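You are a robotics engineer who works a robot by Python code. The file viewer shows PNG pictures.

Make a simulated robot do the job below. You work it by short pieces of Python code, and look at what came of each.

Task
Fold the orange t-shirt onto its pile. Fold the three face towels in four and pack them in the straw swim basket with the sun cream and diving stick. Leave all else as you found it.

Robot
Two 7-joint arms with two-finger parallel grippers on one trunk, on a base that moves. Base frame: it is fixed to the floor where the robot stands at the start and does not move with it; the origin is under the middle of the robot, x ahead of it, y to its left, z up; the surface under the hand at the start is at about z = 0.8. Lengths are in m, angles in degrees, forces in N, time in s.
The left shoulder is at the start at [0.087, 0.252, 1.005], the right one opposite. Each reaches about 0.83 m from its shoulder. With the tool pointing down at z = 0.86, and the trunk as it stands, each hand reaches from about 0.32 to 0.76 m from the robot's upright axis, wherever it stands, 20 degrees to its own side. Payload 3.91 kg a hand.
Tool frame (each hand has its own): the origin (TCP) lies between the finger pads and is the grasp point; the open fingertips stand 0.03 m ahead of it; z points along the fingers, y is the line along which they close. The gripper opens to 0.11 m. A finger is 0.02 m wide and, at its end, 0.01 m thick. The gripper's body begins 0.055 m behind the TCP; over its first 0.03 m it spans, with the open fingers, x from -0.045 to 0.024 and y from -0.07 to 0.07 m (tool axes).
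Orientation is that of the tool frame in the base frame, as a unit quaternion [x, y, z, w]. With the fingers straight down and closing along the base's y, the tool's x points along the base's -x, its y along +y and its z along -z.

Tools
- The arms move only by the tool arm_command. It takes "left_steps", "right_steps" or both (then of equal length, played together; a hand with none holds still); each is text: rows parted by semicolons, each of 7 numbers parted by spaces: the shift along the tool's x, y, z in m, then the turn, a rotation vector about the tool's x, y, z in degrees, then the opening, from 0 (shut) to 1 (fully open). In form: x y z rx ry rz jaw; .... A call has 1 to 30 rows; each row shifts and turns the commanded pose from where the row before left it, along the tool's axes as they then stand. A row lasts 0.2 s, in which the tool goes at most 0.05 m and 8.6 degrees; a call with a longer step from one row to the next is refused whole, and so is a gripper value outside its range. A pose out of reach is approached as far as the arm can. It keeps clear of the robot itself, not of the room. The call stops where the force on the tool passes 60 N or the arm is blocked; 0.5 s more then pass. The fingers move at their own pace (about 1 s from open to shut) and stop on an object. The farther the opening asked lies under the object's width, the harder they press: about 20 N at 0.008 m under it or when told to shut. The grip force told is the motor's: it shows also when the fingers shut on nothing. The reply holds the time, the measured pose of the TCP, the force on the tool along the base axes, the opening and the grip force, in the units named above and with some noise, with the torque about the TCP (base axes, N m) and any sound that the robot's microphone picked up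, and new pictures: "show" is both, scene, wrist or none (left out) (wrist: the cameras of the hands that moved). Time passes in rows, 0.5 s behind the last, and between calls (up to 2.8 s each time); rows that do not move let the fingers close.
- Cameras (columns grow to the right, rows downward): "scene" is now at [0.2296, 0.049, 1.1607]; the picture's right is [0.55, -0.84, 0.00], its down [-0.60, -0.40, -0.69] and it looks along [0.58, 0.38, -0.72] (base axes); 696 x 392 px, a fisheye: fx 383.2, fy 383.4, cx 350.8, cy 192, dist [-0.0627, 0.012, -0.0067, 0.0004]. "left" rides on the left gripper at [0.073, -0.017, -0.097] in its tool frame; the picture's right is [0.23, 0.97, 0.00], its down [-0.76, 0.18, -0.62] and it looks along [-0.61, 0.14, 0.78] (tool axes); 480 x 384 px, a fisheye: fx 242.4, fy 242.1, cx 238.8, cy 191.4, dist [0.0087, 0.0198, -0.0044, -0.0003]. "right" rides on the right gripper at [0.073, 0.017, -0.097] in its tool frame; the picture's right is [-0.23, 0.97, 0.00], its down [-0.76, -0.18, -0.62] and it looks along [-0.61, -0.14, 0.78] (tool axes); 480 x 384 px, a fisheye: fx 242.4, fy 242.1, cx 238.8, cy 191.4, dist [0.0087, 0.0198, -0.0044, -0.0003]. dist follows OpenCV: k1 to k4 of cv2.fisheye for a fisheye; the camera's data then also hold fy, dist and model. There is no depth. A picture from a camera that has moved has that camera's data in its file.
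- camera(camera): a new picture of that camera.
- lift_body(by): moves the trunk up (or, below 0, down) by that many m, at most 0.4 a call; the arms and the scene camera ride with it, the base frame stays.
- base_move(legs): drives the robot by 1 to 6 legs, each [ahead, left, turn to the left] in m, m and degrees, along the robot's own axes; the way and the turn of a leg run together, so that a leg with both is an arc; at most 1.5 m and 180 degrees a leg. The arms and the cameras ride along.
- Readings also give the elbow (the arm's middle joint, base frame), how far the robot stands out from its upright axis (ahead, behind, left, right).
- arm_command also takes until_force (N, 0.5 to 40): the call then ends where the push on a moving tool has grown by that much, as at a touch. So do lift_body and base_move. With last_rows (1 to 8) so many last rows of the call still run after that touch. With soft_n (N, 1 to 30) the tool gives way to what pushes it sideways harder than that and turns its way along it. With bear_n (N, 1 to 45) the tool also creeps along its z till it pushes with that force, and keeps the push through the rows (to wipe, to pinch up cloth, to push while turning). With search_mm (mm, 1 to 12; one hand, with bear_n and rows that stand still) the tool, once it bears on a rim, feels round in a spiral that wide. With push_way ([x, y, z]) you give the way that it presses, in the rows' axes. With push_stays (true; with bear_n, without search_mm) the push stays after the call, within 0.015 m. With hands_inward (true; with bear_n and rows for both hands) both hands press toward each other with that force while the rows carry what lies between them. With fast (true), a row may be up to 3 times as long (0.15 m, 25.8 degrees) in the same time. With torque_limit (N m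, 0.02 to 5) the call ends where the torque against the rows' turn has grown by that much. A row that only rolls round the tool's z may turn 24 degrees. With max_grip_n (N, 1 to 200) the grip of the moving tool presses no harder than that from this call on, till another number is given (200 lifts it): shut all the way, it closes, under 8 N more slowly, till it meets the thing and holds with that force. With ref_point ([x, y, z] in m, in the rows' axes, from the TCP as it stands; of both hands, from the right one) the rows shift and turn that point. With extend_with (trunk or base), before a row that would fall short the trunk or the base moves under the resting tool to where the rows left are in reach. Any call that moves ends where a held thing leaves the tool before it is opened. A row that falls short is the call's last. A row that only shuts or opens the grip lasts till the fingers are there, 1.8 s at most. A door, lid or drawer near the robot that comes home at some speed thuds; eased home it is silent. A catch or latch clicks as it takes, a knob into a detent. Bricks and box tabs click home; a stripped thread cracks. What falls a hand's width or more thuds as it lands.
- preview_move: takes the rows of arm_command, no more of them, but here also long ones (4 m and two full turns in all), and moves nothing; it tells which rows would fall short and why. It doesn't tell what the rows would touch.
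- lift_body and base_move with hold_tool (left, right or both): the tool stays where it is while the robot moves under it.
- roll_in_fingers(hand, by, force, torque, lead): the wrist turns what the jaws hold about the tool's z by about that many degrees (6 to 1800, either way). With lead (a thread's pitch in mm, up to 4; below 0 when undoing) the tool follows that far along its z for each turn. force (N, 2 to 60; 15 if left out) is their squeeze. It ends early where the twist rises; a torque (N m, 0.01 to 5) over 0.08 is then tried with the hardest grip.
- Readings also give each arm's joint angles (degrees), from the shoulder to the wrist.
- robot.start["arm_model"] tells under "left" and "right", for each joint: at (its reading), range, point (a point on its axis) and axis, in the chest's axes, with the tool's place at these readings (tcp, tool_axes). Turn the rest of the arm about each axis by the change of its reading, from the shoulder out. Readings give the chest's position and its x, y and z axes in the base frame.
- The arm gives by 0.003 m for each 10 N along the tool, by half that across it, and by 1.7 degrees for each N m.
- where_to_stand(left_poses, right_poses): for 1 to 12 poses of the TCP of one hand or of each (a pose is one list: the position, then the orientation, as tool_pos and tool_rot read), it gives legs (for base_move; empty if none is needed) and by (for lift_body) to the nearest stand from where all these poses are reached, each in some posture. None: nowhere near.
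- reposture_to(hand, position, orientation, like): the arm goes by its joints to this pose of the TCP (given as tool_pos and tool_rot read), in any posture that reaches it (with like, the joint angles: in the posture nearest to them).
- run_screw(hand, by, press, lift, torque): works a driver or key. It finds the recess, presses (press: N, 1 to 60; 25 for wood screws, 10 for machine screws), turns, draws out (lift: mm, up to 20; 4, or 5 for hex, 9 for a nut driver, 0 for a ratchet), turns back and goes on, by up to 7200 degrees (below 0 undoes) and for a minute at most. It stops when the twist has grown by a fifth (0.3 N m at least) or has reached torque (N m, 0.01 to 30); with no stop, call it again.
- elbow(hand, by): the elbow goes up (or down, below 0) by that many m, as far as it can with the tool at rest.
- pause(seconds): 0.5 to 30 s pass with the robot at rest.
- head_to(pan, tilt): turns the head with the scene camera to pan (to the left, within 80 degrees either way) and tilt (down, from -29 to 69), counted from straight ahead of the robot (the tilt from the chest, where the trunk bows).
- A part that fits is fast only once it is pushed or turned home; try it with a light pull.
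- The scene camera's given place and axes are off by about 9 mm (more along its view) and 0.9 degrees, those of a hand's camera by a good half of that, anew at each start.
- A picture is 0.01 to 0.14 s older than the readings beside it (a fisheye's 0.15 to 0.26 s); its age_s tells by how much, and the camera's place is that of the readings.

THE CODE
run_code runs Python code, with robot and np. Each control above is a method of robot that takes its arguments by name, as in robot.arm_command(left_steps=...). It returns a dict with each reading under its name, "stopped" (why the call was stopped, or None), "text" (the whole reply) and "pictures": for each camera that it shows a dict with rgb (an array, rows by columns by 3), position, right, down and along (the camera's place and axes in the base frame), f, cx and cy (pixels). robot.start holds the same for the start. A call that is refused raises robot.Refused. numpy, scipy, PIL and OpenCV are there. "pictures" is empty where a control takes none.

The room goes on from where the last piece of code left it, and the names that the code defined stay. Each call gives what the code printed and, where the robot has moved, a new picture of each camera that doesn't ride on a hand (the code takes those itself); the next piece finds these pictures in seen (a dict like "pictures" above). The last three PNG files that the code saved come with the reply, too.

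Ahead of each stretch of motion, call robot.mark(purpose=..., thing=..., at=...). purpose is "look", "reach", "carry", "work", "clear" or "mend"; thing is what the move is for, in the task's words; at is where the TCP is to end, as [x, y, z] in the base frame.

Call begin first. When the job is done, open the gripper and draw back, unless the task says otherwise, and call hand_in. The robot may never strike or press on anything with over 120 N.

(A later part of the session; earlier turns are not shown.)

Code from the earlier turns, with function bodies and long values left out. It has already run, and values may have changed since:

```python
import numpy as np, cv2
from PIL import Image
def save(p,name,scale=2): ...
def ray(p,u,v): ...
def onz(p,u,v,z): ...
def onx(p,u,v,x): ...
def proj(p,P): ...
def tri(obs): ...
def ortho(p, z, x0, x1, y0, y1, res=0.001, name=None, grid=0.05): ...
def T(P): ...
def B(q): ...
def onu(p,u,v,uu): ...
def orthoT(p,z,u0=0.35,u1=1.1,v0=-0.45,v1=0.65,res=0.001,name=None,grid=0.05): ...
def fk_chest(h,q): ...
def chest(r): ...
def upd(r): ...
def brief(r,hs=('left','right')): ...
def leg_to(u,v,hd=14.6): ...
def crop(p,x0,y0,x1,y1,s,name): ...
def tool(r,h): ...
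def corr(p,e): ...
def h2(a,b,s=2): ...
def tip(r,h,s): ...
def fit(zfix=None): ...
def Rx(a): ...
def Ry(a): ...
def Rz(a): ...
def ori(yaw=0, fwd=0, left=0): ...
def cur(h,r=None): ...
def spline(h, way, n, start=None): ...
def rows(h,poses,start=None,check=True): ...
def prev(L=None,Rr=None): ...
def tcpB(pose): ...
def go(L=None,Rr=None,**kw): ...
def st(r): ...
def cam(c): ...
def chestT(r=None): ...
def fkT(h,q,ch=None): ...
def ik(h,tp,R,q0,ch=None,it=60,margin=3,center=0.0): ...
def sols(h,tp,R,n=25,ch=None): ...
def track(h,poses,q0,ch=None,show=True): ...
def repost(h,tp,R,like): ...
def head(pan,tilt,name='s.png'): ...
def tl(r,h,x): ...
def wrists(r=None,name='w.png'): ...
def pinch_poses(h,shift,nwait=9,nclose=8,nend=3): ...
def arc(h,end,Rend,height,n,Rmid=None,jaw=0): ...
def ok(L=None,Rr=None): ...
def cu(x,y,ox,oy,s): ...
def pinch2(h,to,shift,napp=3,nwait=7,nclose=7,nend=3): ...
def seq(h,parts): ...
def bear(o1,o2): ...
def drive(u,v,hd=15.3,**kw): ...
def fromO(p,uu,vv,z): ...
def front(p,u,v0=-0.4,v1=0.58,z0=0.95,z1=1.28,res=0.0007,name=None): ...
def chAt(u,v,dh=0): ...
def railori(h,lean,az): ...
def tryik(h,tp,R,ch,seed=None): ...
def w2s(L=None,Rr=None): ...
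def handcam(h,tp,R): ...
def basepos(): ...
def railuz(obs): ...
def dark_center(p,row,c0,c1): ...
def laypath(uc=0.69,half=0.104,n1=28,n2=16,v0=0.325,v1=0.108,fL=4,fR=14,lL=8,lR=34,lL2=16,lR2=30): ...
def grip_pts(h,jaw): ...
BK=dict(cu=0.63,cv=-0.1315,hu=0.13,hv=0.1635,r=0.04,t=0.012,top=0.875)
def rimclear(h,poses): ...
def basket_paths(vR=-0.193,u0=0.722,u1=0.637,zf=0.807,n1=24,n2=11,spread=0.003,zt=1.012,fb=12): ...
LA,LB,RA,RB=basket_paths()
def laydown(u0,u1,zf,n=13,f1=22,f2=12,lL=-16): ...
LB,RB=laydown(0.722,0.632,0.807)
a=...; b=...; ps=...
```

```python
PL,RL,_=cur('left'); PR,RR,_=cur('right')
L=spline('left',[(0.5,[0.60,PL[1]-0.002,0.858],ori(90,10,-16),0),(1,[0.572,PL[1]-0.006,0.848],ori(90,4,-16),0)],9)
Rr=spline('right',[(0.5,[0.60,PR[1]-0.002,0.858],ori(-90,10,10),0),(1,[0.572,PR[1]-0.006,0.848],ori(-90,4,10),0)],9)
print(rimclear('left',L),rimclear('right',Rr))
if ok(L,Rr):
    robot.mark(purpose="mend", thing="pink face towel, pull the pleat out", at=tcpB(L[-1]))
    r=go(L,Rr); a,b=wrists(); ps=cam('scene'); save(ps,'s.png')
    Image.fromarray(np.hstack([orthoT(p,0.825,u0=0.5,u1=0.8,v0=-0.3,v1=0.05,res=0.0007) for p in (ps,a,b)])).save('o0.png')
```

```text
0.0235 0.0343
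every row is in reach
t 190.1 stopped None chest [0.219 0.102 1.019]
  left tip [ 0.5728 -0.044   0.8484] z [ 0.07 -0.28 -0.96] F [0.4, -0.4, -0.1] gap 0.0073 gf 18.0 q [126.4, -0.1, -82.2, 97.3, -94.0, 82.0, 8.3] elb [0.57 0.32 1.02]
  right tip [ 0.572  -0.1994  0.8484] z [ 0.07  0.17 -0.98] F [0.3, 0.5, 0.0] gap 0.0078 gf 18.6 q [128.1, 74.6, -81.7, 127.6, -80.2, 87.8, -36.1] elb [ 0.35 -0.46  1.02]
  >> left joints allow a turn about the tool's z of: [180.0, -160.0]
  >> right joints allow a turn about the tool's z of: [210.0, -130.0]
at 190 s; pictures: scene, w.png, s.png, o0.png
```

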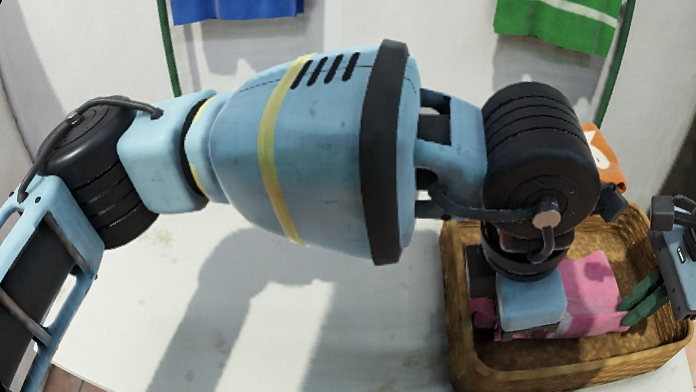

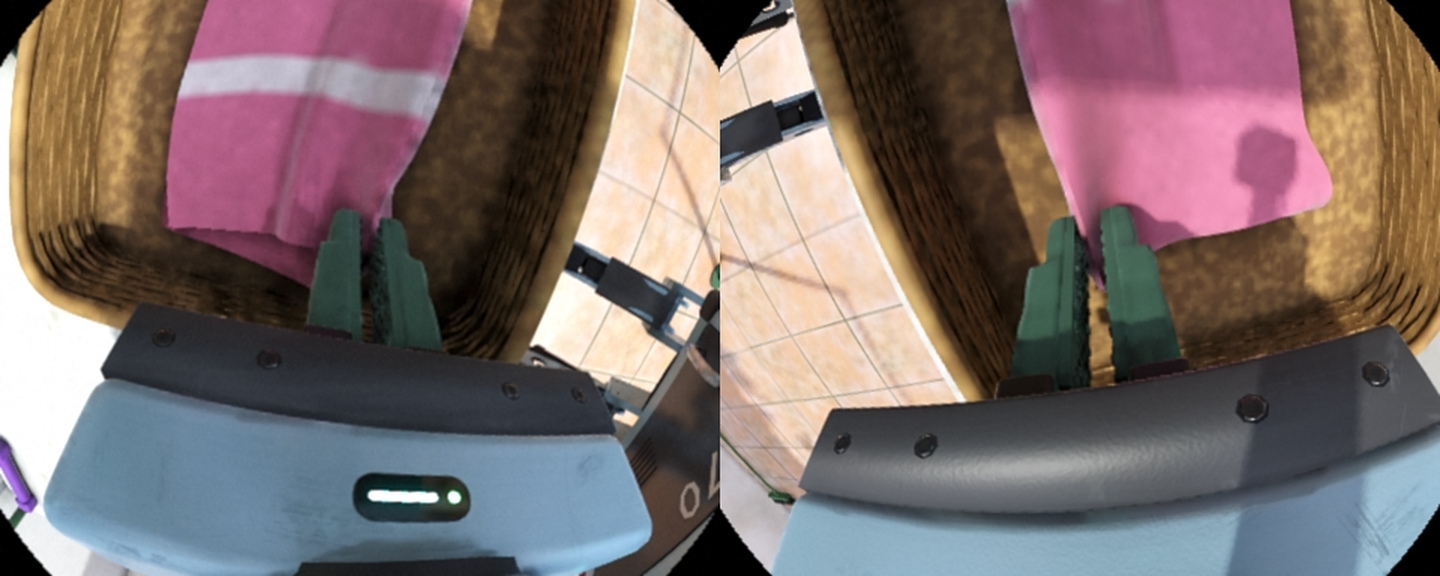

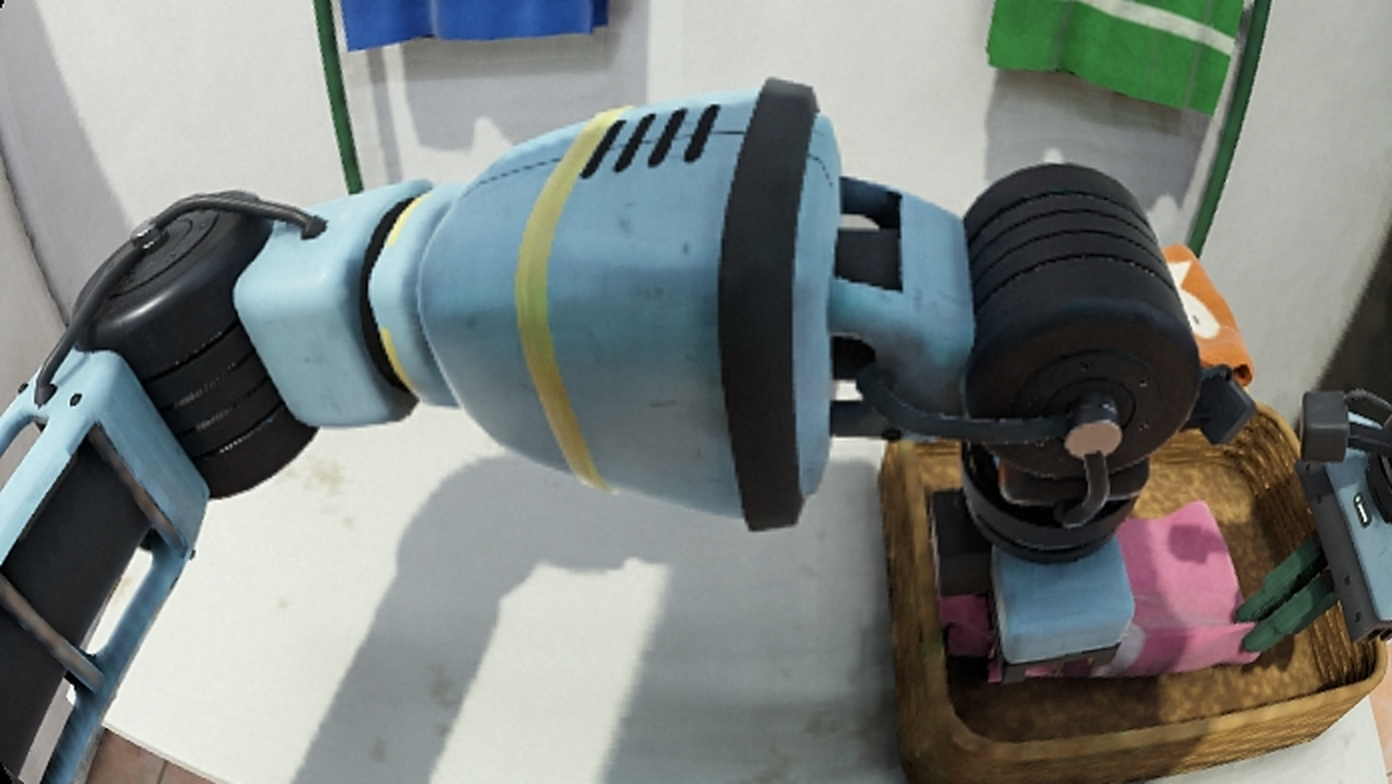

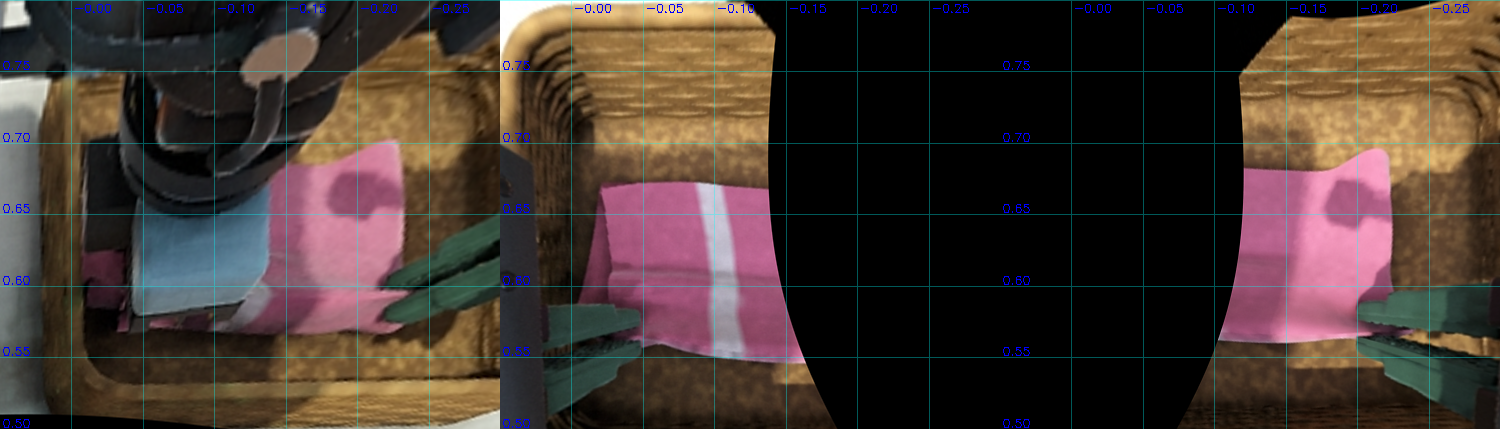

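```python
def release_basket(u_end,z_end,n=14,jaw=0.2):
    out=[]
    for h,yaw,l in (('left',90,-16),('right',-90,10)):
        P,R,_=cur(h); v=P[1]
        out.append(spline(h,[(0.25,[P[0]-0.006,v,P[2]-0.002],ori(yaw,2,l),jaw),(0.5,[u_end,v,z_end],ori(yaw,-2,l),jaw),(0.75,[u_end+0.012,v+0.003,0.91],ori(yaw,2,l*1.2),jaw),(1,[u_end+0.08,v+0.05,1.0],ori(yaw,14,l*1.4),.33)],n))
    return out
L,Rr=release_basket(0.553,0.843)
print(rimclear('left',L),rimclear('right',Rr))
if ok(L,Rr):
    robot.mark(purpose="clear", thing="pink face towel", at=tcpB(L[-1]))
    r=go(L,Rr); a,b=wrists(); ps=cam('scene'); save(ps,'s.png')
    Image.fromarray(np.hstack([orthoT(p,0.825,u0=0.5,u1=0.8,v0=-0.3,v1=0.05,res=0.0007) for p in (ps,a,b)])).save('o0.png')
```

```text
0.0069 0.0069
every row is in reach
t 193.5 stopped None chest [0.219 0.101 1.02 ]
  left tip [0.6326 0.0058 0.9998] z [ 0.24 -0.36 -0.9 ] F [0.2, 0.2, -0.3] gap 0.0361 gf 0.0 q [137.8, 8.5, -70.9, 95.2, -89.3, 87.6, 2.1] elb [0.56 0.37 1.09]
  right tip [ 0.6335 -0.1505  0.9998] z [ 0.24  0.23 -0.94] F [0.1, -0.3, 0.4] gap 0.0361 gf 0.0 q [141.7, 59.8, -73.2, 113.3, -73.6, 95.6, -29.9] elb [ 0.42 -0.42  1.07]
  >> left joints allow a turn about the tool's z of: [170.0, -170.0]
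  >> right joints allow a turn about the tool's z of: [200.0, -140.0]
at 193 s; pictures: scene, w.png, s.png, o0.png
```

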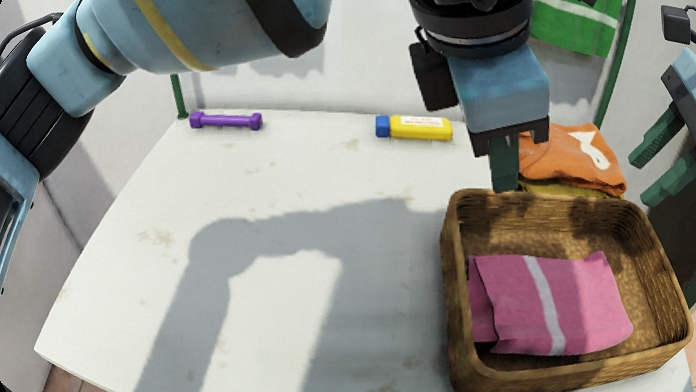

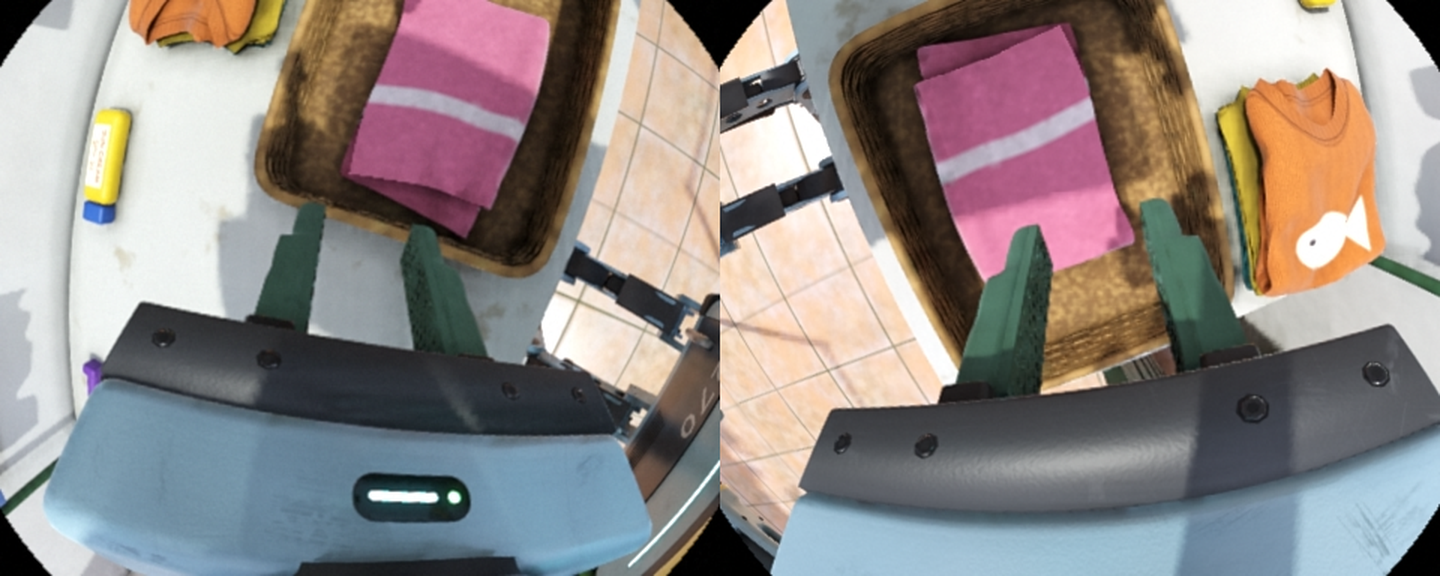

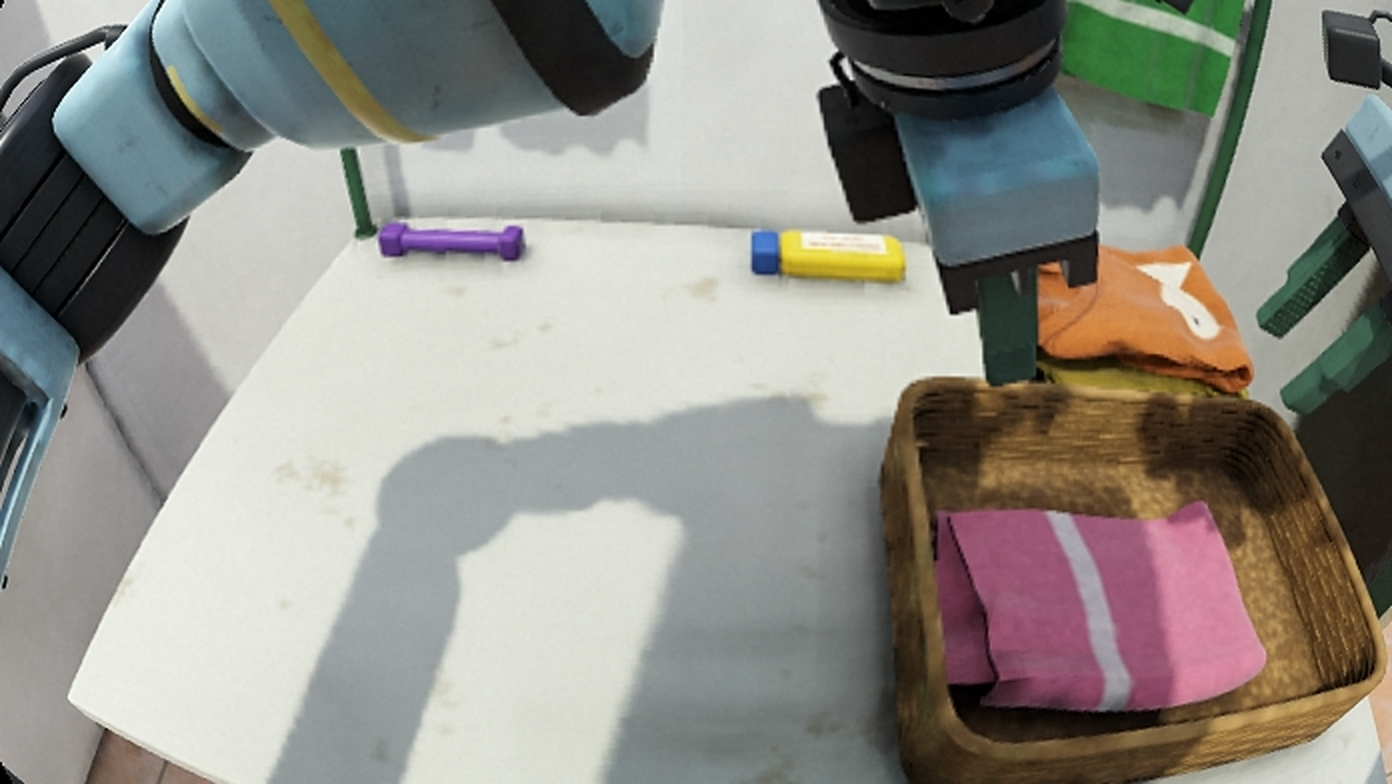

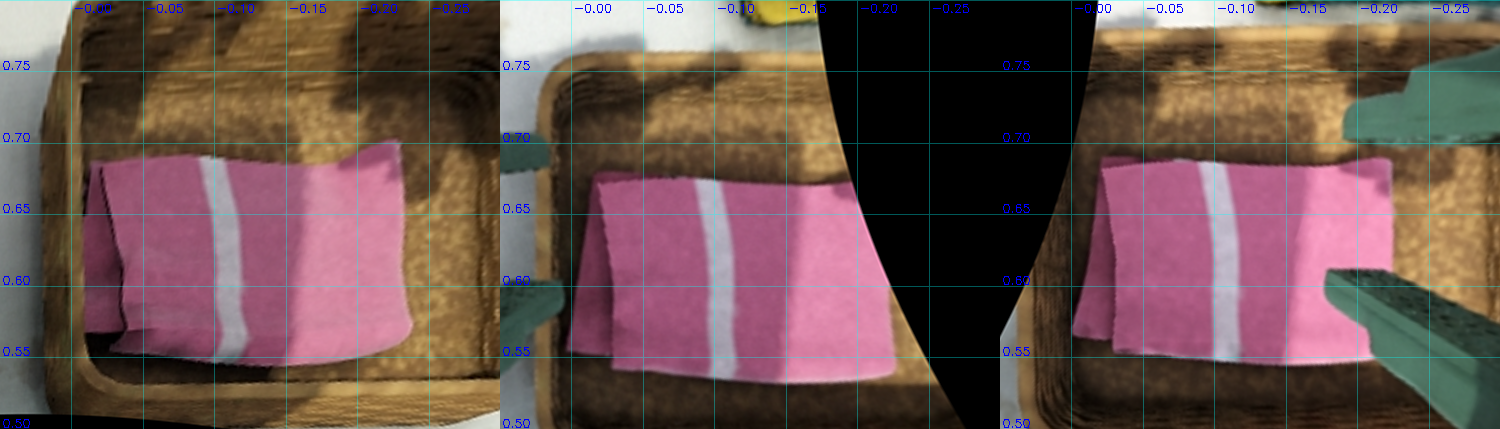

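```python
for nm,s_,r_ in [('stripe far',(1058,512),(1088-720,108)),('far right corner',(1205,502),(1133-720,243)),('far left',(950,513),(1060-720,26)),('stripe near',(1115,690),(943-720,172))]:
    X,res=tri([(ps,*h2(*s_)),(b,*h2(*r_,1.5))]); print(nm,T(X),res)
print('blue from (0.29,0.29,+6)')
ch=chAt(0.29,0.285,5)
tryik('left',[1.02,0.467,1.19],railori('left',42,10),ch); tryik('right',[1.02,0.262,1.19],railori('right',42,18),ch)
for base in [(0.30,-0.02,-14),(0.30,0.02,-20),(0.30,-0.06,-8)]:
    print('green from',base); ch=chAt(*base)
    tryik('left',[1.02,-0.098,1.19],railori('left',45,28),ch); tryik('right',[1.02,-0.303,1.19],railori('right',45,0),ch)
```

```text
stripe far [ 0.6832 -0.0965  0.8306] [0.0021 0.0021]
far right corner [ 0.6854 -0.2161  0.841 ] [0.0029 0.0029]
far left [ 0.6827 -0.022   0.8271] [0.0012 0.0012]
stripe near [ 0.5545 -0.1075  0.8325] [0.0012 0.0012]
blue from (0.29,0.29,+6)
  left [1.02  0.467 1.19 ] [154.  10. -74.  38. -96.  83. -68.] err 0.000 0.0 elb [0.64 0.6  1.17] wr [0.87 0.51 1.35]
  right [1.02  0.262 1.19 ] [153.  12. -72.  49. -99.  82. -53.] err 0.000 0.0 elb [0.69 0.03 1.17] wr [0.88 0.19 1.35]
green from (0.3, -0.02, -14)
  left [ 1.02  -0.098  1.19 ] [ 150.   20.  -70.   63. -102.   78.  -42.] err 0.000 0.0 elb [0.75 0.22 1.15] wr [0.88 0.01 1.33]
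  right [ 1.02  -0.303  1.19 ] [156.   1. -78.  24. -97.  78. -79.] err 0.000 0.0 elb [ 0.61 -0.33  1.18] wr [ 0.86 -0.3   1.35]
green from (0.3, 0.02, -20)
  left [ 1.02  -0.098  1.19 ] [ 150.   23.  -71.   66. -104.   80.  -38.] err 0.000 0.0 elb [0.77 0.23 1.15] wr [0.88 0.01 1.33]
  right [ 1.02  -0.303  1.19 ] [156.  -7. -80.  15. -91.  74. -89.] err 0.034 4.9 elb [ 0.58 -0.28  1.17] wr [ 0.85 -0.28  1.33]
green from (0.3, -0.06, -8)
  left [ 1.02  -0.098  1.19 ] [150.  16. -69.  59. -99.  76. -48.] err 0.000 0.0 elb [0.72 0.2  1.15] wr [0.88 0.01 1.33]
  right [ 1.02  -0.303  1.19 ] [ 154.   12.  -76.   44. -103.   83.  -65.] err 0.000 0.0 elb [ 0.63 -0.4   1.17] wr [ 0.86 -0.3   1.35]
at 193 s; pictures: none, as the robot has not moved
```

```python
RLs=ori(90,17,-5); RRs=ori(-90,13,3)
d=np.array([0.30,0.22,0])-basepos()
pL=np.array([0.955,0.402,0.89]); pR=np.array([0.952,0.040,0.925])
L=spline('left',[(0.5,[0.72,0.16,0.97],ori(90,16,-12),.36),(1,pL-d,RLs,.36)],12)
Rr=spline('right',[(0.5,[0.72,-0.11,0.98],ori(-90,14,8),.6),(1,pR-d,RRs,.68)],12)
if ok(L,Rr):
    robot.mark(purpose="reach", thing="diving stick and sun cream", at=tcpB(([0.98,0.402,0.81],RLs)))
    r=go(L,Rr); drive(0.30,0.22)
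    a,b=wrists(); ps=cam('scene'); save(ps,'s.png')
    Image.fromarray(np.vstack([np.hstack([orthoT(p,z,u0=0.9,u1=1.07,v0=v0,v1=v0+0.28,res=0.0004) for p in pp]) for pp,z,v0 in (((ps,a),0.815,0.26),((ps,b),0.828,-0.09))])).save('o0.png')
```

```text
every row is in reach
t 196.4 stopped None chest [0.219 0.101 1.019]
  left tip [0.8035 0.2801 0.8898] z [ 0.3  -0.08 -0.95] F [0.4, 0.1, 0.5] gap 0.039 gf 0.0 q [128.9, 33.9, -79.6, 84.9, -98.7, 87.6, -38.5] elb [0.53 0.51 1.03]
  right tip [ 0.8003 -0.0808  0.9251] z [ 0.23  0.06 -0.97] F [-0.3, -0.4, 0.1] gap 0.0751 gf 0.2 q [136.2, 31.0, -84.2, 78.1, -90.5, 91.7, -42.6] elb [ 0.53 -0.3   1.07]
  >> left joints allow a turn about the tool's z of: [130.0, -210.0]
  >> right joints allow a turn about the tool's z of: [210.0, -130.0]
base [0.3028 0.219 ] 15.1
t 198.5 stopped None chest [0.372 0.221 1.019]
  left tip [0.957  0.3974 0.8895] z [ 0.3  -0.09 -0.95] F [0.3, 0.2, 0.3] gap 0.039 gf 0.0 q [128.9, 33.9, -79.6, 84.9, -98.7, 87.7, -38.4] elb [0.68 0.63 1.03]
  right tip [0.9526 0.0367 0.9251] z [ 0.23  0.06 -0.97] F [0.1, -0.2, 0.1] gap 0.0751 gf 0.1 q [136.2, 31.1, -84.2, 78.2, -90.5, 91.7, -42.5] elb [ 0.68 -0.18  1.07]
at 198 s; pictures: scene, w.png, s.png, o0.png
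```

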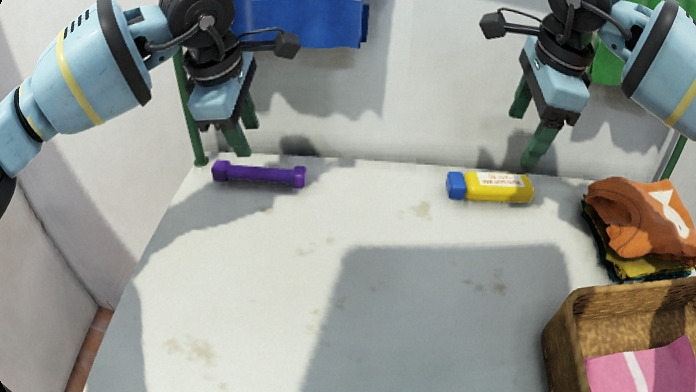

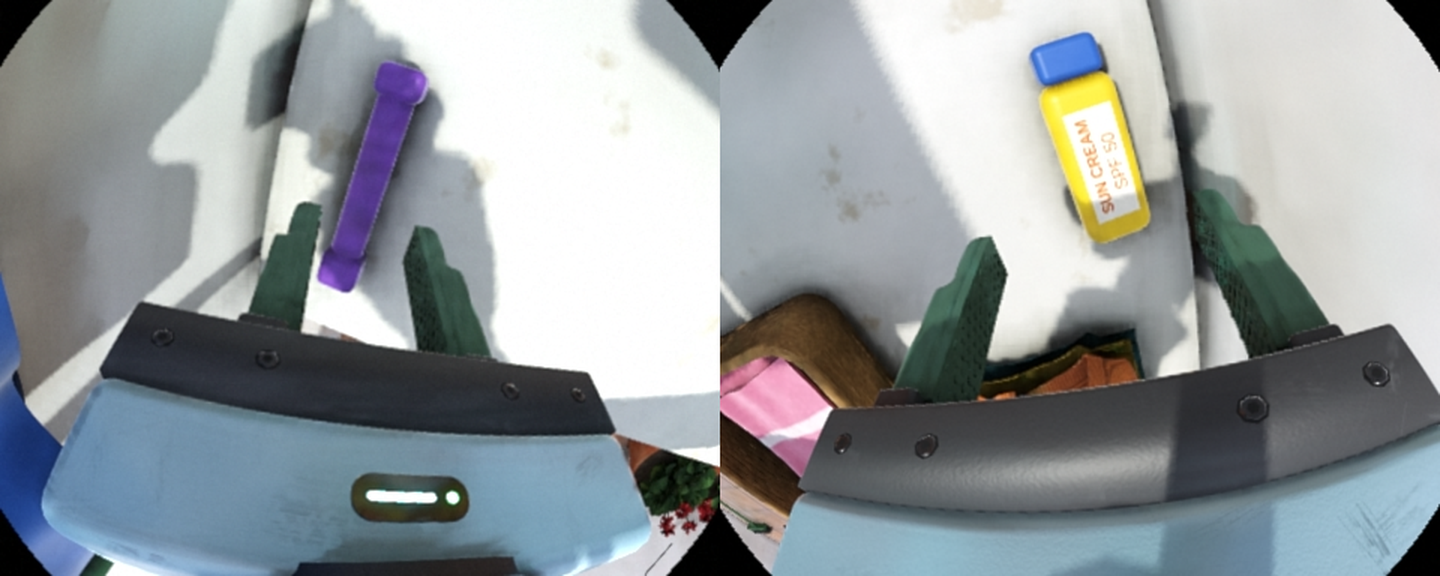

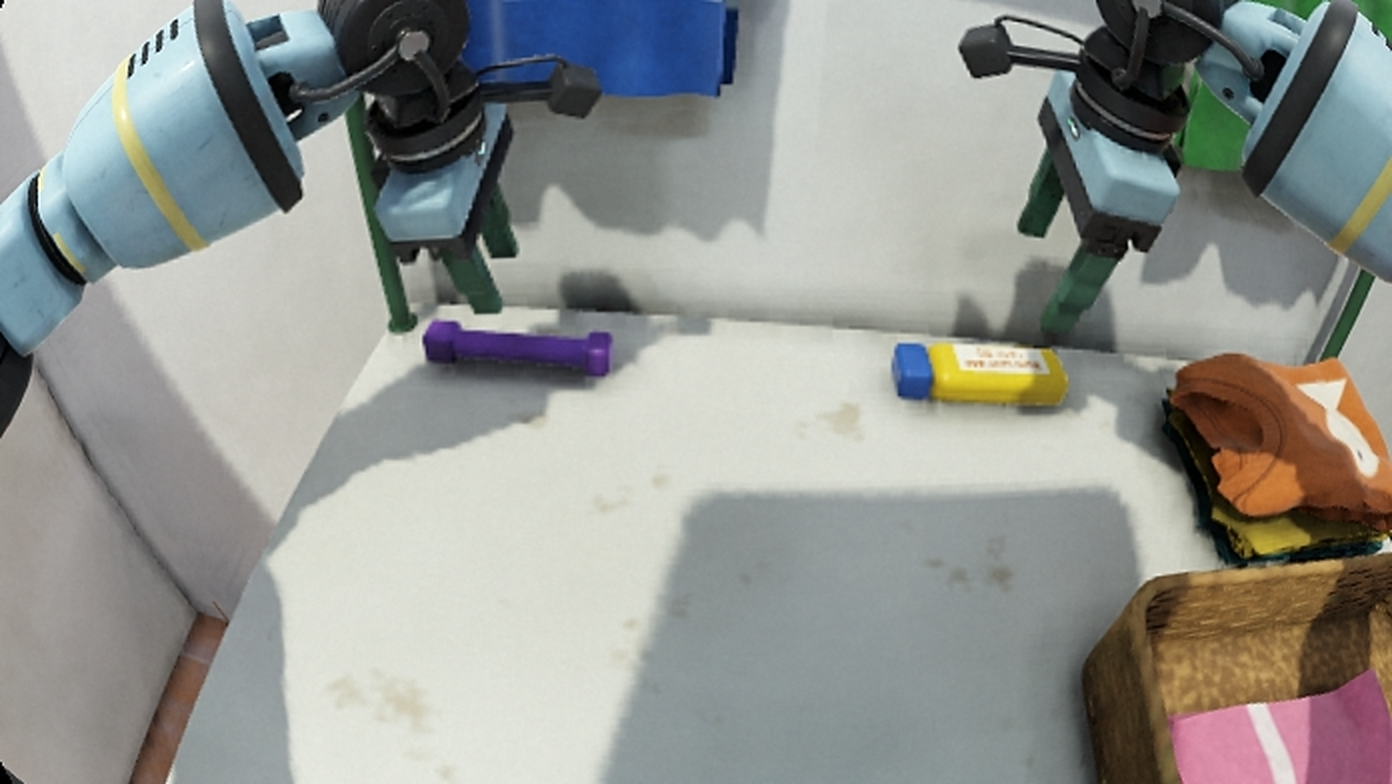

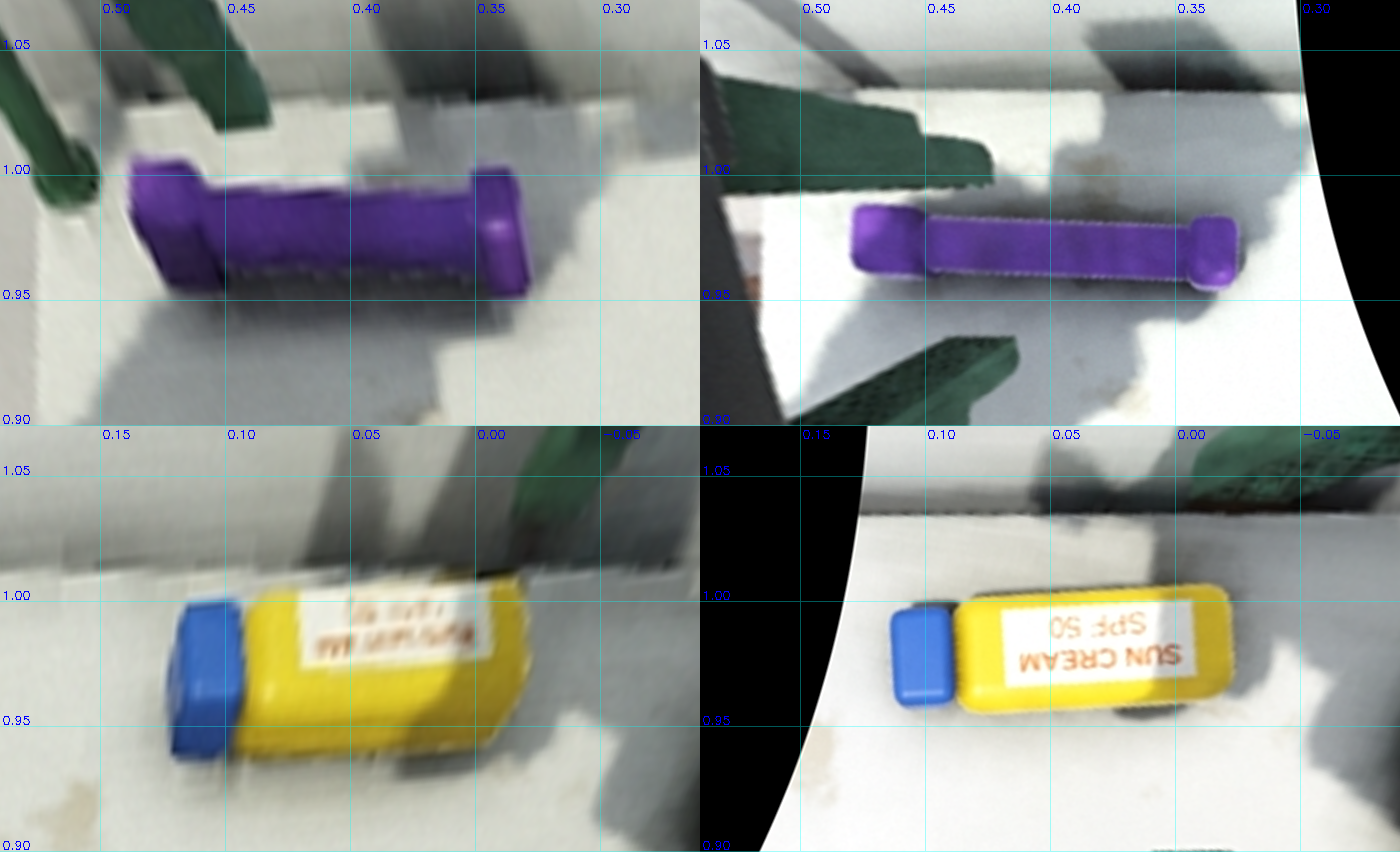

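```python
RLs=Rz(-2)@ori(90,16,-2); RRs=Rz(3.5)@ori(-90,12,1)
L=spline('left',[(0.6,[0.965,0.401,0.845],RLs,.36),(1,[0.973,0.401,0.8145],RLs,.36)],10)
Rr=spline('right',[(0.6,[0.974,0.041,0.855],RRs,.58),(1,[0.982,0.041,0.815],RRs,.58)],10)
if ok(L,Rr):
    robot.mark(purpose="reach", thing="diving stick and sun cream", at=tcpB(L[-1]))
    r=go(L,Rr)
    if r['stopped'] is None and abs(r['left_ft_force'][2])<4 and abs(r['right_ft_force'][2])<4:
        PL,RL,_=cur('left'); PR,RR,_=cur('right')
        L=spline('left',[(1,[0.974,0.401,0.812],RL,0)],3)+[([0.974,0.401,0.812],RL,0)]*3; Rr=spline('right',[(1,PR,RR,0)],3)+[(PR,RR,0)]*3
        r=go(L,Rr,max_grip_n=15)
    a,b=wrists()
```

```text
every row is in reach
t 200.9 stopped None chest [0.372 0.221 1.019]
  left tip [0.973  0.4013 0.8147] z [ 0.27 -0.04 -0.96] F [0.3, 0.0, 0.2] gap 0.039 gf 0.1 q [123.1, 31.6, -83.1, 80.3, -103.0, 83.1, -42.8] elb [0.69 0.62 1.  ]
  right tip [0.9819 0.0408 0.8151] z [ 0.2   0.03 -0.98] F [-0.2, -0.5, 0.1] gap 0.0642 gf 0.0 q [126.7, 27.3, -88.1, 71.8, -96.6, 83.1, -48.8] elb [ 0.7  -0.16  1.02]
  >> left joints allow a turn about the tool's z of: [130.0, -220.0]
  >> right joints allow a turn about the tool's z of: [220.0, -120.0]
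t 202.2 stopped None chest [0.372 0.221 1.019]
  left tip [0.974  0.4009 0.8128] z [ 0.28 -0.04 -0.96] F [0.2, 0.1, 2.5] gap 0.0203 gf 13.4 q [122.9, 31.5, -83.1, 80.1, -103.3, 82.8, -42.8] elb [0.69 0.62 1.  ]
  right tip [0.9821 0.041  0.8153] z [ 0.2   0.03 -0.98] F [0.1, -0.3, 0.4] gap 0.0507 gf 13.2 q [126.7, 27.3, -88.1, 71.7, -96.7, 83.1, -48.8] elb [ 0.7  -0.16  1.02]
  >> left joints allow a turn about the tool's z of: [130.0, -220.0]
  >> right joints allow a turn about the tool's z of: [220.0, -120.0]
at 202 s; pictures: scene, w.png
```

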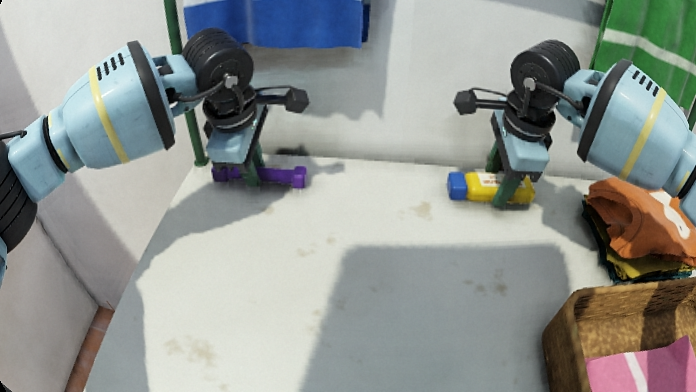

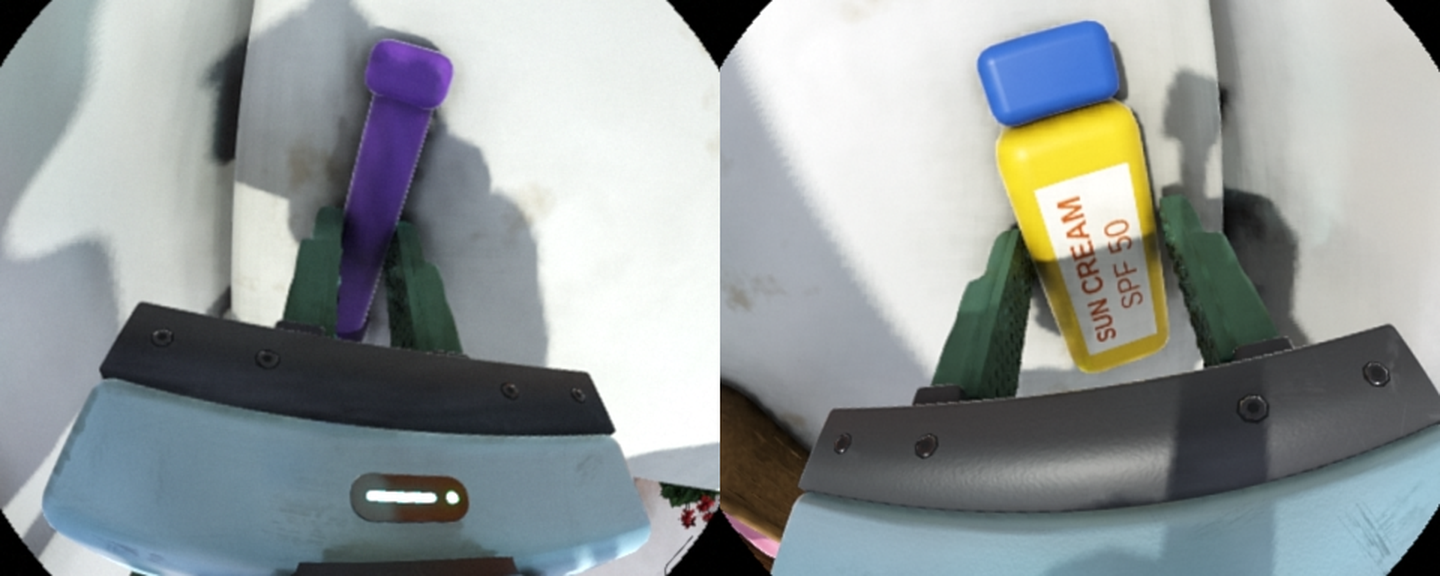

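```python
PL,RL,_=cur('left'); PR,RR,_=cur('right')
d=np.array([0.15,0.09,0])-basepos()
RLb=ori(90,14,-12); RRb=ori(-180,6,-10)
L=spline('left',[(0.25,[0.955,0.40,0.87],RL,0),(0.6,[0.90,0.27,0.93],ori(90,16,-8),0),(1,np.array([0.715,-0.01,0.94])-d,RLb,0)],18)
Rr=spline('right',[(0.25,[0.96,0.042,0.89],Rz(-8)@RR,0),(0.6,[0.88,-0.02,0.95],ori(-135,14,0),0),(1,np.array([0.65,-0.245,0.945])-d,RRb,0)],18)
if ok(L,Rr):
    robot.mark(purpose="carry", thing="diving stick and sun cream into the basket", at=tcpB(([0.715,-0.09,0.83],RLb)))
    r=go(L,Rr)
    if r['stopped'] is None: drive(0.15,0.09)
    a,b=wrists(); ps=cam('scene'); save(ps,'s.png')
    Image.fromarray(np.hstack([orthoT(p,0.812,u0=0.48,u1=0.8,v0=-0.33,v1=0.05,res=0.0007) for p in (ps,a,b)])).save('o0.png')
```

```text
every row is in reach
t 206.3 stopped None chest [0.372 0.221 1.019]
  left tip [0.8687 0.1185 0.9389] z [ 0.25 -0.2  -0.95] F [0.4, 0.2, -0.6] gap 0.0203 gf 13.8 q [134.2, 0.4, -76.9, 75.1, -95.6, 89.8, -13.3] elb [0.72 0.44 1.07]
  right tip [ 0.8029 -0.116   0.9448] z [ 0.1  -0.17 -0.98] F [-0.3, -0.2, -1.1] gap 0.0507 gf 12.9 q [142.4, 57.4, -84.7, 108.3, -86.0, 109.6, 49.1] elb [ 0.58 -0.3   1.07]
  >> left joints allow a turn about the tool's z of: [150.0, -190.0]
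  >> right joints allow a turn about the tool's z of: [120.0, -220.0]
base [0.1504 0.0922] 15.0
t 208.4 stopped None chest [0.221 0.092 1.019]
  left tip [ 0.7166 -0.0081  0.9394] z [ 0.24 -0.2  -0.95] F [0.6, 0.0, -0.7] gap 0.0203 gf 13.2 q [134.3, 0.2, -77.0, 74.8, -95.4, 90.1, -13.5] elb [0.56 0.32 1.07]
  right tip [ 0.6528 -0.2427  0.9452] z [ 0.11 -0.17 -0.98] F [-0.2, -0.2, -0.9] gap 0.0507 gf 13.4 q [142.4, 57.5, -84.6, 108.5, -86.2, 109.5, 49.1] elb [ 0.43 -0.42  1.07]
at 208 s; pictures: scene, w.png, s.png, o0.png
```

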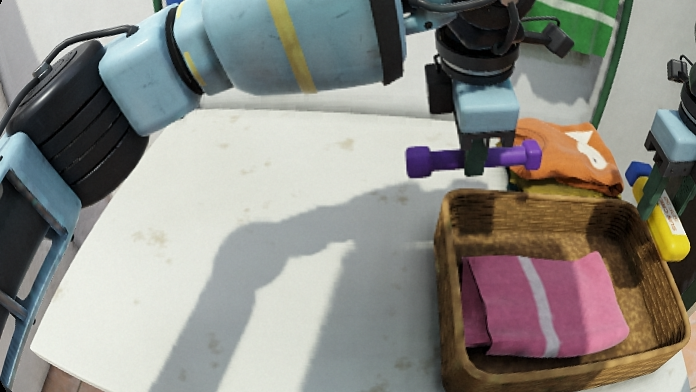

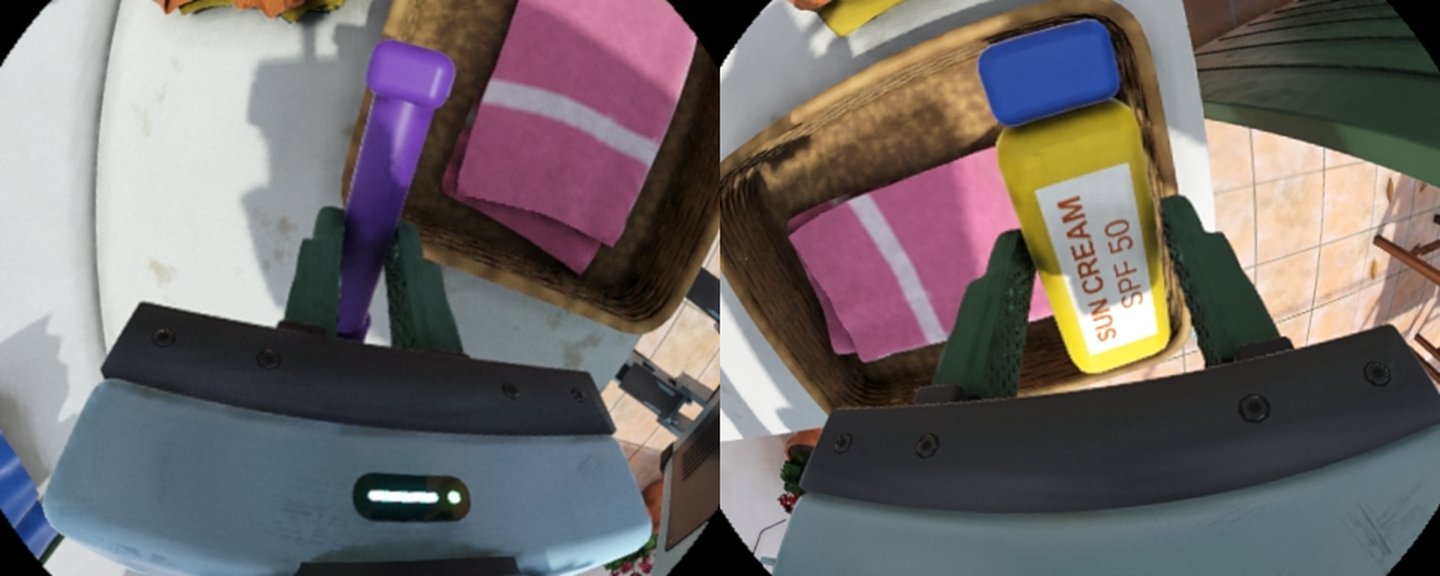

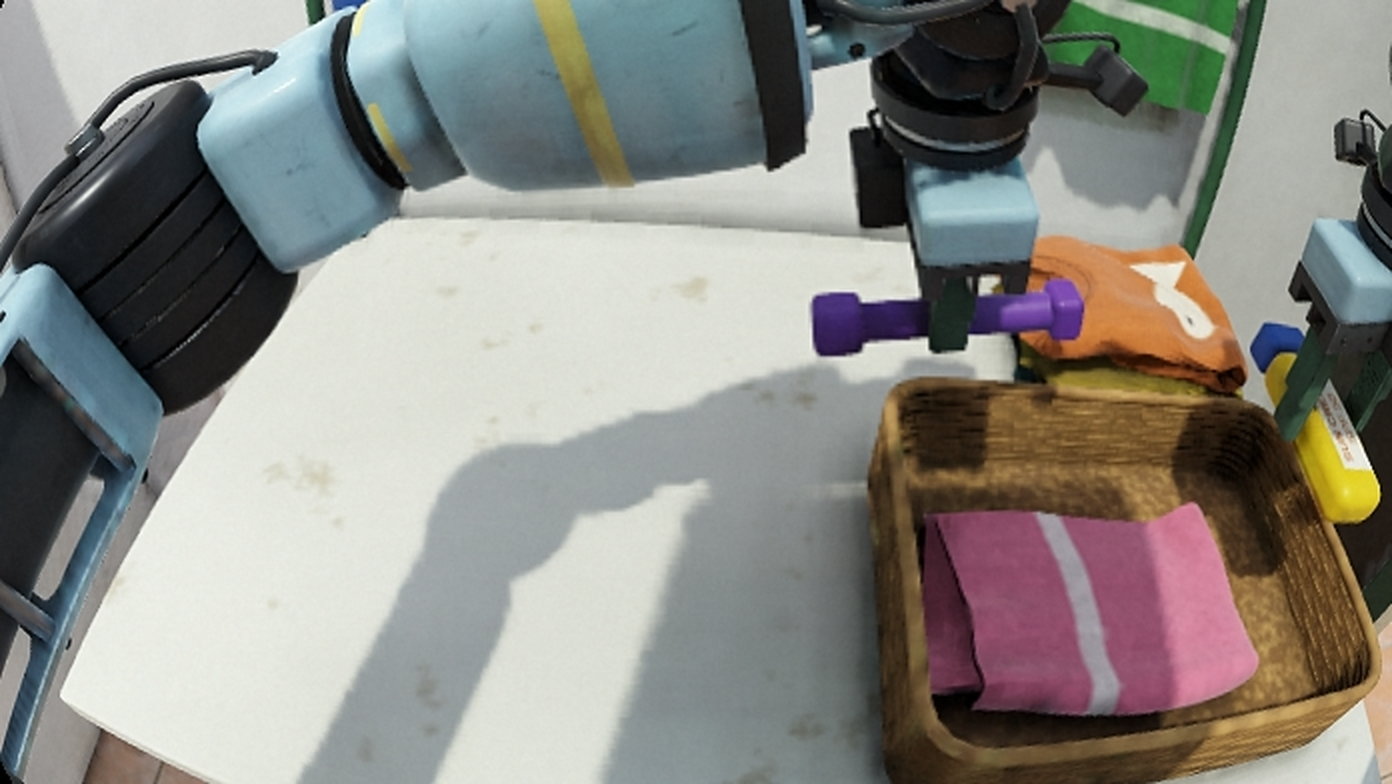

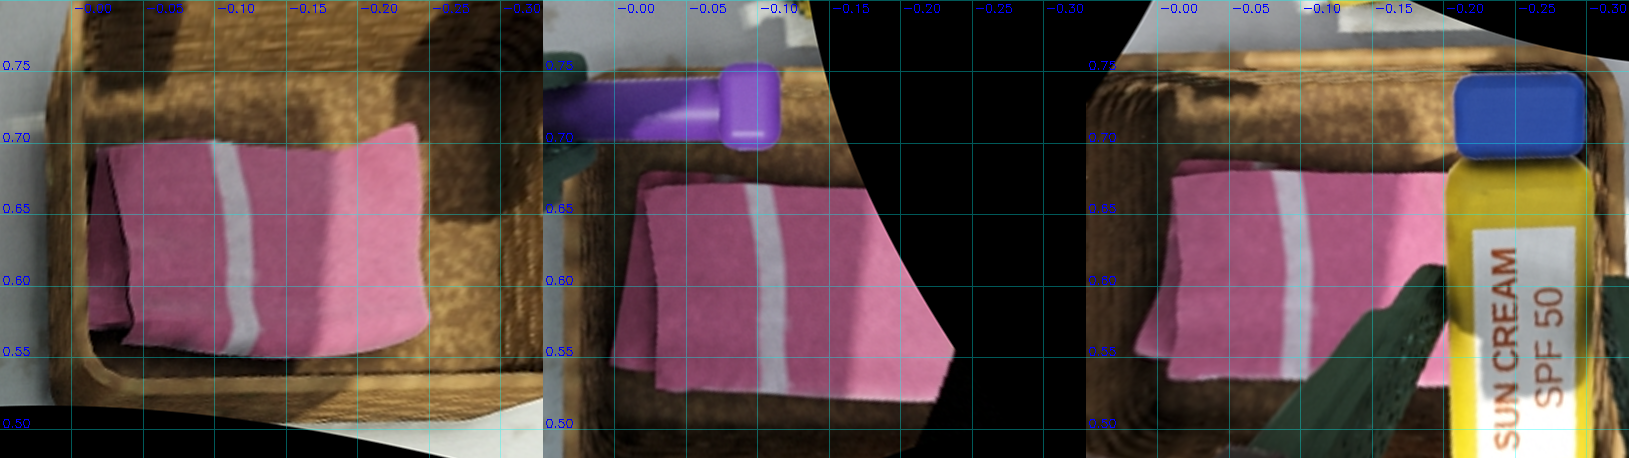

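```python
Image.fromarray(np.hstack([orthoT(p,0.873,u0=0.48,u1=0.8,v0=-0.33,v1=0.05,res=0.0007) for p in (ps,a,b)])).save('o0.png')
RRp=ori(-180,1,-13)
Rr=spline('right',[(0.4,[0.635,-0.238,0.89],RRp,0),(1,[0.63,-0.241,0.832],RRp,0)],8)
print(rimclear('right',[(p,R,0.43) for p,R,j in Rr])); ok(None,Rr)
for l in (-8,-12,-16,-20):
    L=spline('left',[(0.6,[0.712,-0.085,0.90],ori(90,12,l),0),(1,[0.712,-0.085,0.83],ori(90,12,l),0)],8); print(l,rimclear('left',[(p,R,0.2) for p,R,j in L])); ok(L)
```

```text
0.0011
every row is in reach
-8 0.007
left hand would fall short: row 3, 4, 5 (row 3: the arm would meet the robot's body; short by 0.007 m and 0.0 degrees; the last pose is in reach with the trunk moved by 0.05 m; with extend_with the robot looks for a place from which the rows are in reach)
-12 0.007
left hand would fall short: row 4 (row 4: the arm would meet the robot's body; short by 0.007 m and 0.0 degrees; another posture of the arm reaches the last pose; with extend_with the robot looks for a place from which the rows are in reach)
-16 0.007
every row is in reach
-20 0.007
every row is in reach
at 208 s; pictures: scene, o0.png
```

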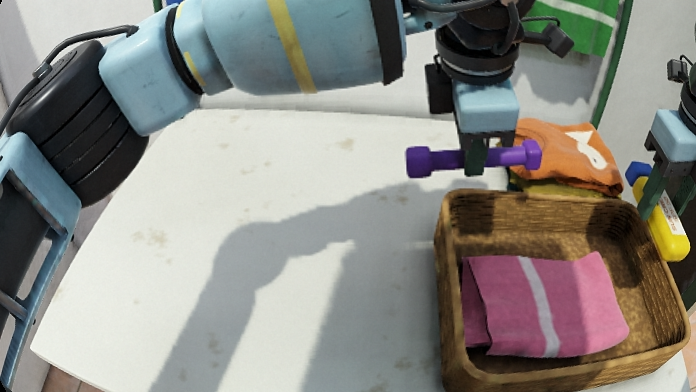

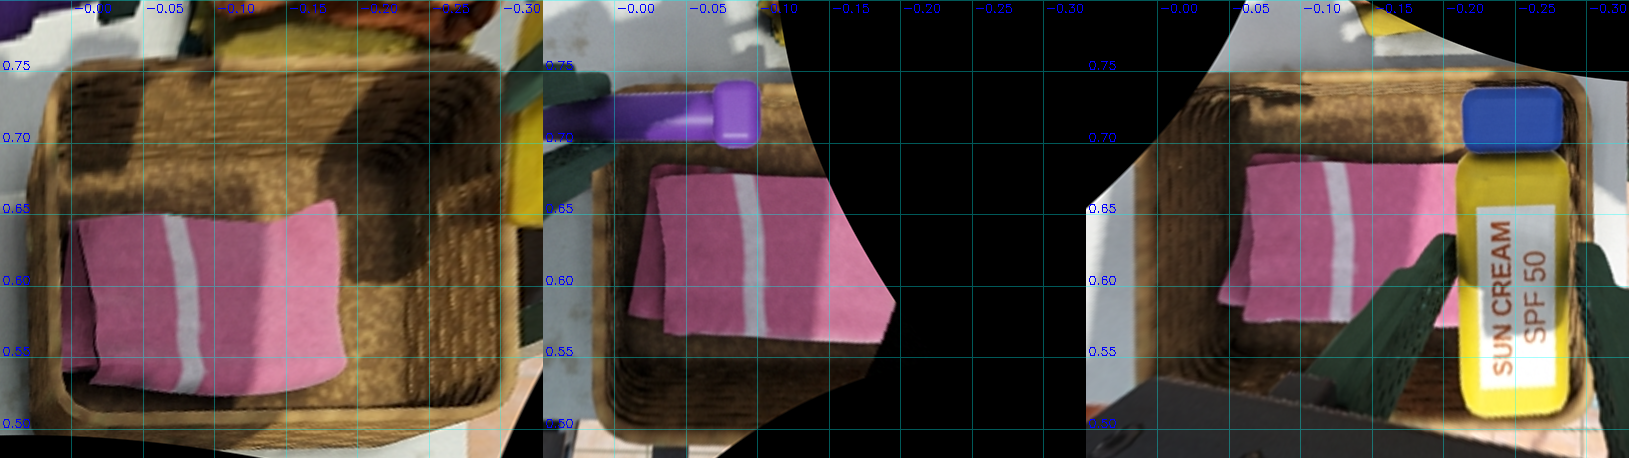

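```python
BK.update(cu=0.624,cv=-0.143)
Rr=spline('right',[(0.5,[0.63,-0.247,0.89],RRp,0),(1,[0.622,-0.250,0.85],RRp,0)],6)
robot.mark(purpose="carry", thing="sun cream into the basket", at=tcpB(([0.622,-0.25,0.826],RRp)))
r=go(None,Rr)
Rr=spline('right',[(1,[0.622,-0.251,0.822],RRp,0)],7)
r=go(None,Rr,until_force=2.5); a,b=wrists(); ps=cam('scene'); save(ps,'s.png')
```

```text
t 209.9 stopped None chest [0.22  0.092 1.019]
  left tip [ 0.7166 -0.0082  0.9392] z [ 0.24 -0.2  -0.95] F [0.1, -0.1, -0.6] gap 0.0203 gf 13.8 q [134.3, 0.2, -77.0, 74.8, -95.4, 90.1, -13.5] elb [0.56 0.32 1.07]
  right tip [ 0.6215 -0.2497  0.8496] z [ 0.02 -0.22 -0.98] F [-0.3, 0.0, -1.1] gap 0.0507 gf 12.9 q [136.7, 61.4, -93.6, 116.8, -90.5, 103.0, 54.3] elb [ 0.42 -0.44  1.04]
  >> right joints allow a turn about the tool's z of: [110.0, -220.0]
t 212.2 stopped stopped in row 7 (right hand): the force on the tool changed by as much as was asked; the commanded pose now lies on the row's line, as far along as the tool got chest [0.22  0.092 1.019]
  left tip [ 0.7164 -0.0081  0.9393] z [ 0.24 -0.2  -0.95] F [0.0, 0.0, -0.7] gap 0.0203 gf 13.6 q [134.3, 0.2, -77.0, 74.8, -95.4, 90.1, -13.5] elb [0.56 0.32 1.07]
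  right tip [ 0.6225 -0.2516  0.8234] z [ 0.02 -0.23 -0.97] F [0.0, -0.2, 1.1] gap 0.0507 gf 13.3 q [133.7, 61.6, -94.7, 117.3, -93.7, 100.6, 54.7] elb [ 0.42 -0.44  1.03]
  >> right joints allow a turn about the tool's z of: [110.0, -220.0]
  >> stopped in row 7 (right hand): the force on the tool changed by as much as was asked; the commanded pose now lies on the row's line, as far along as the tool got
at 212 s; pictures: scene, w.png, s.png
```

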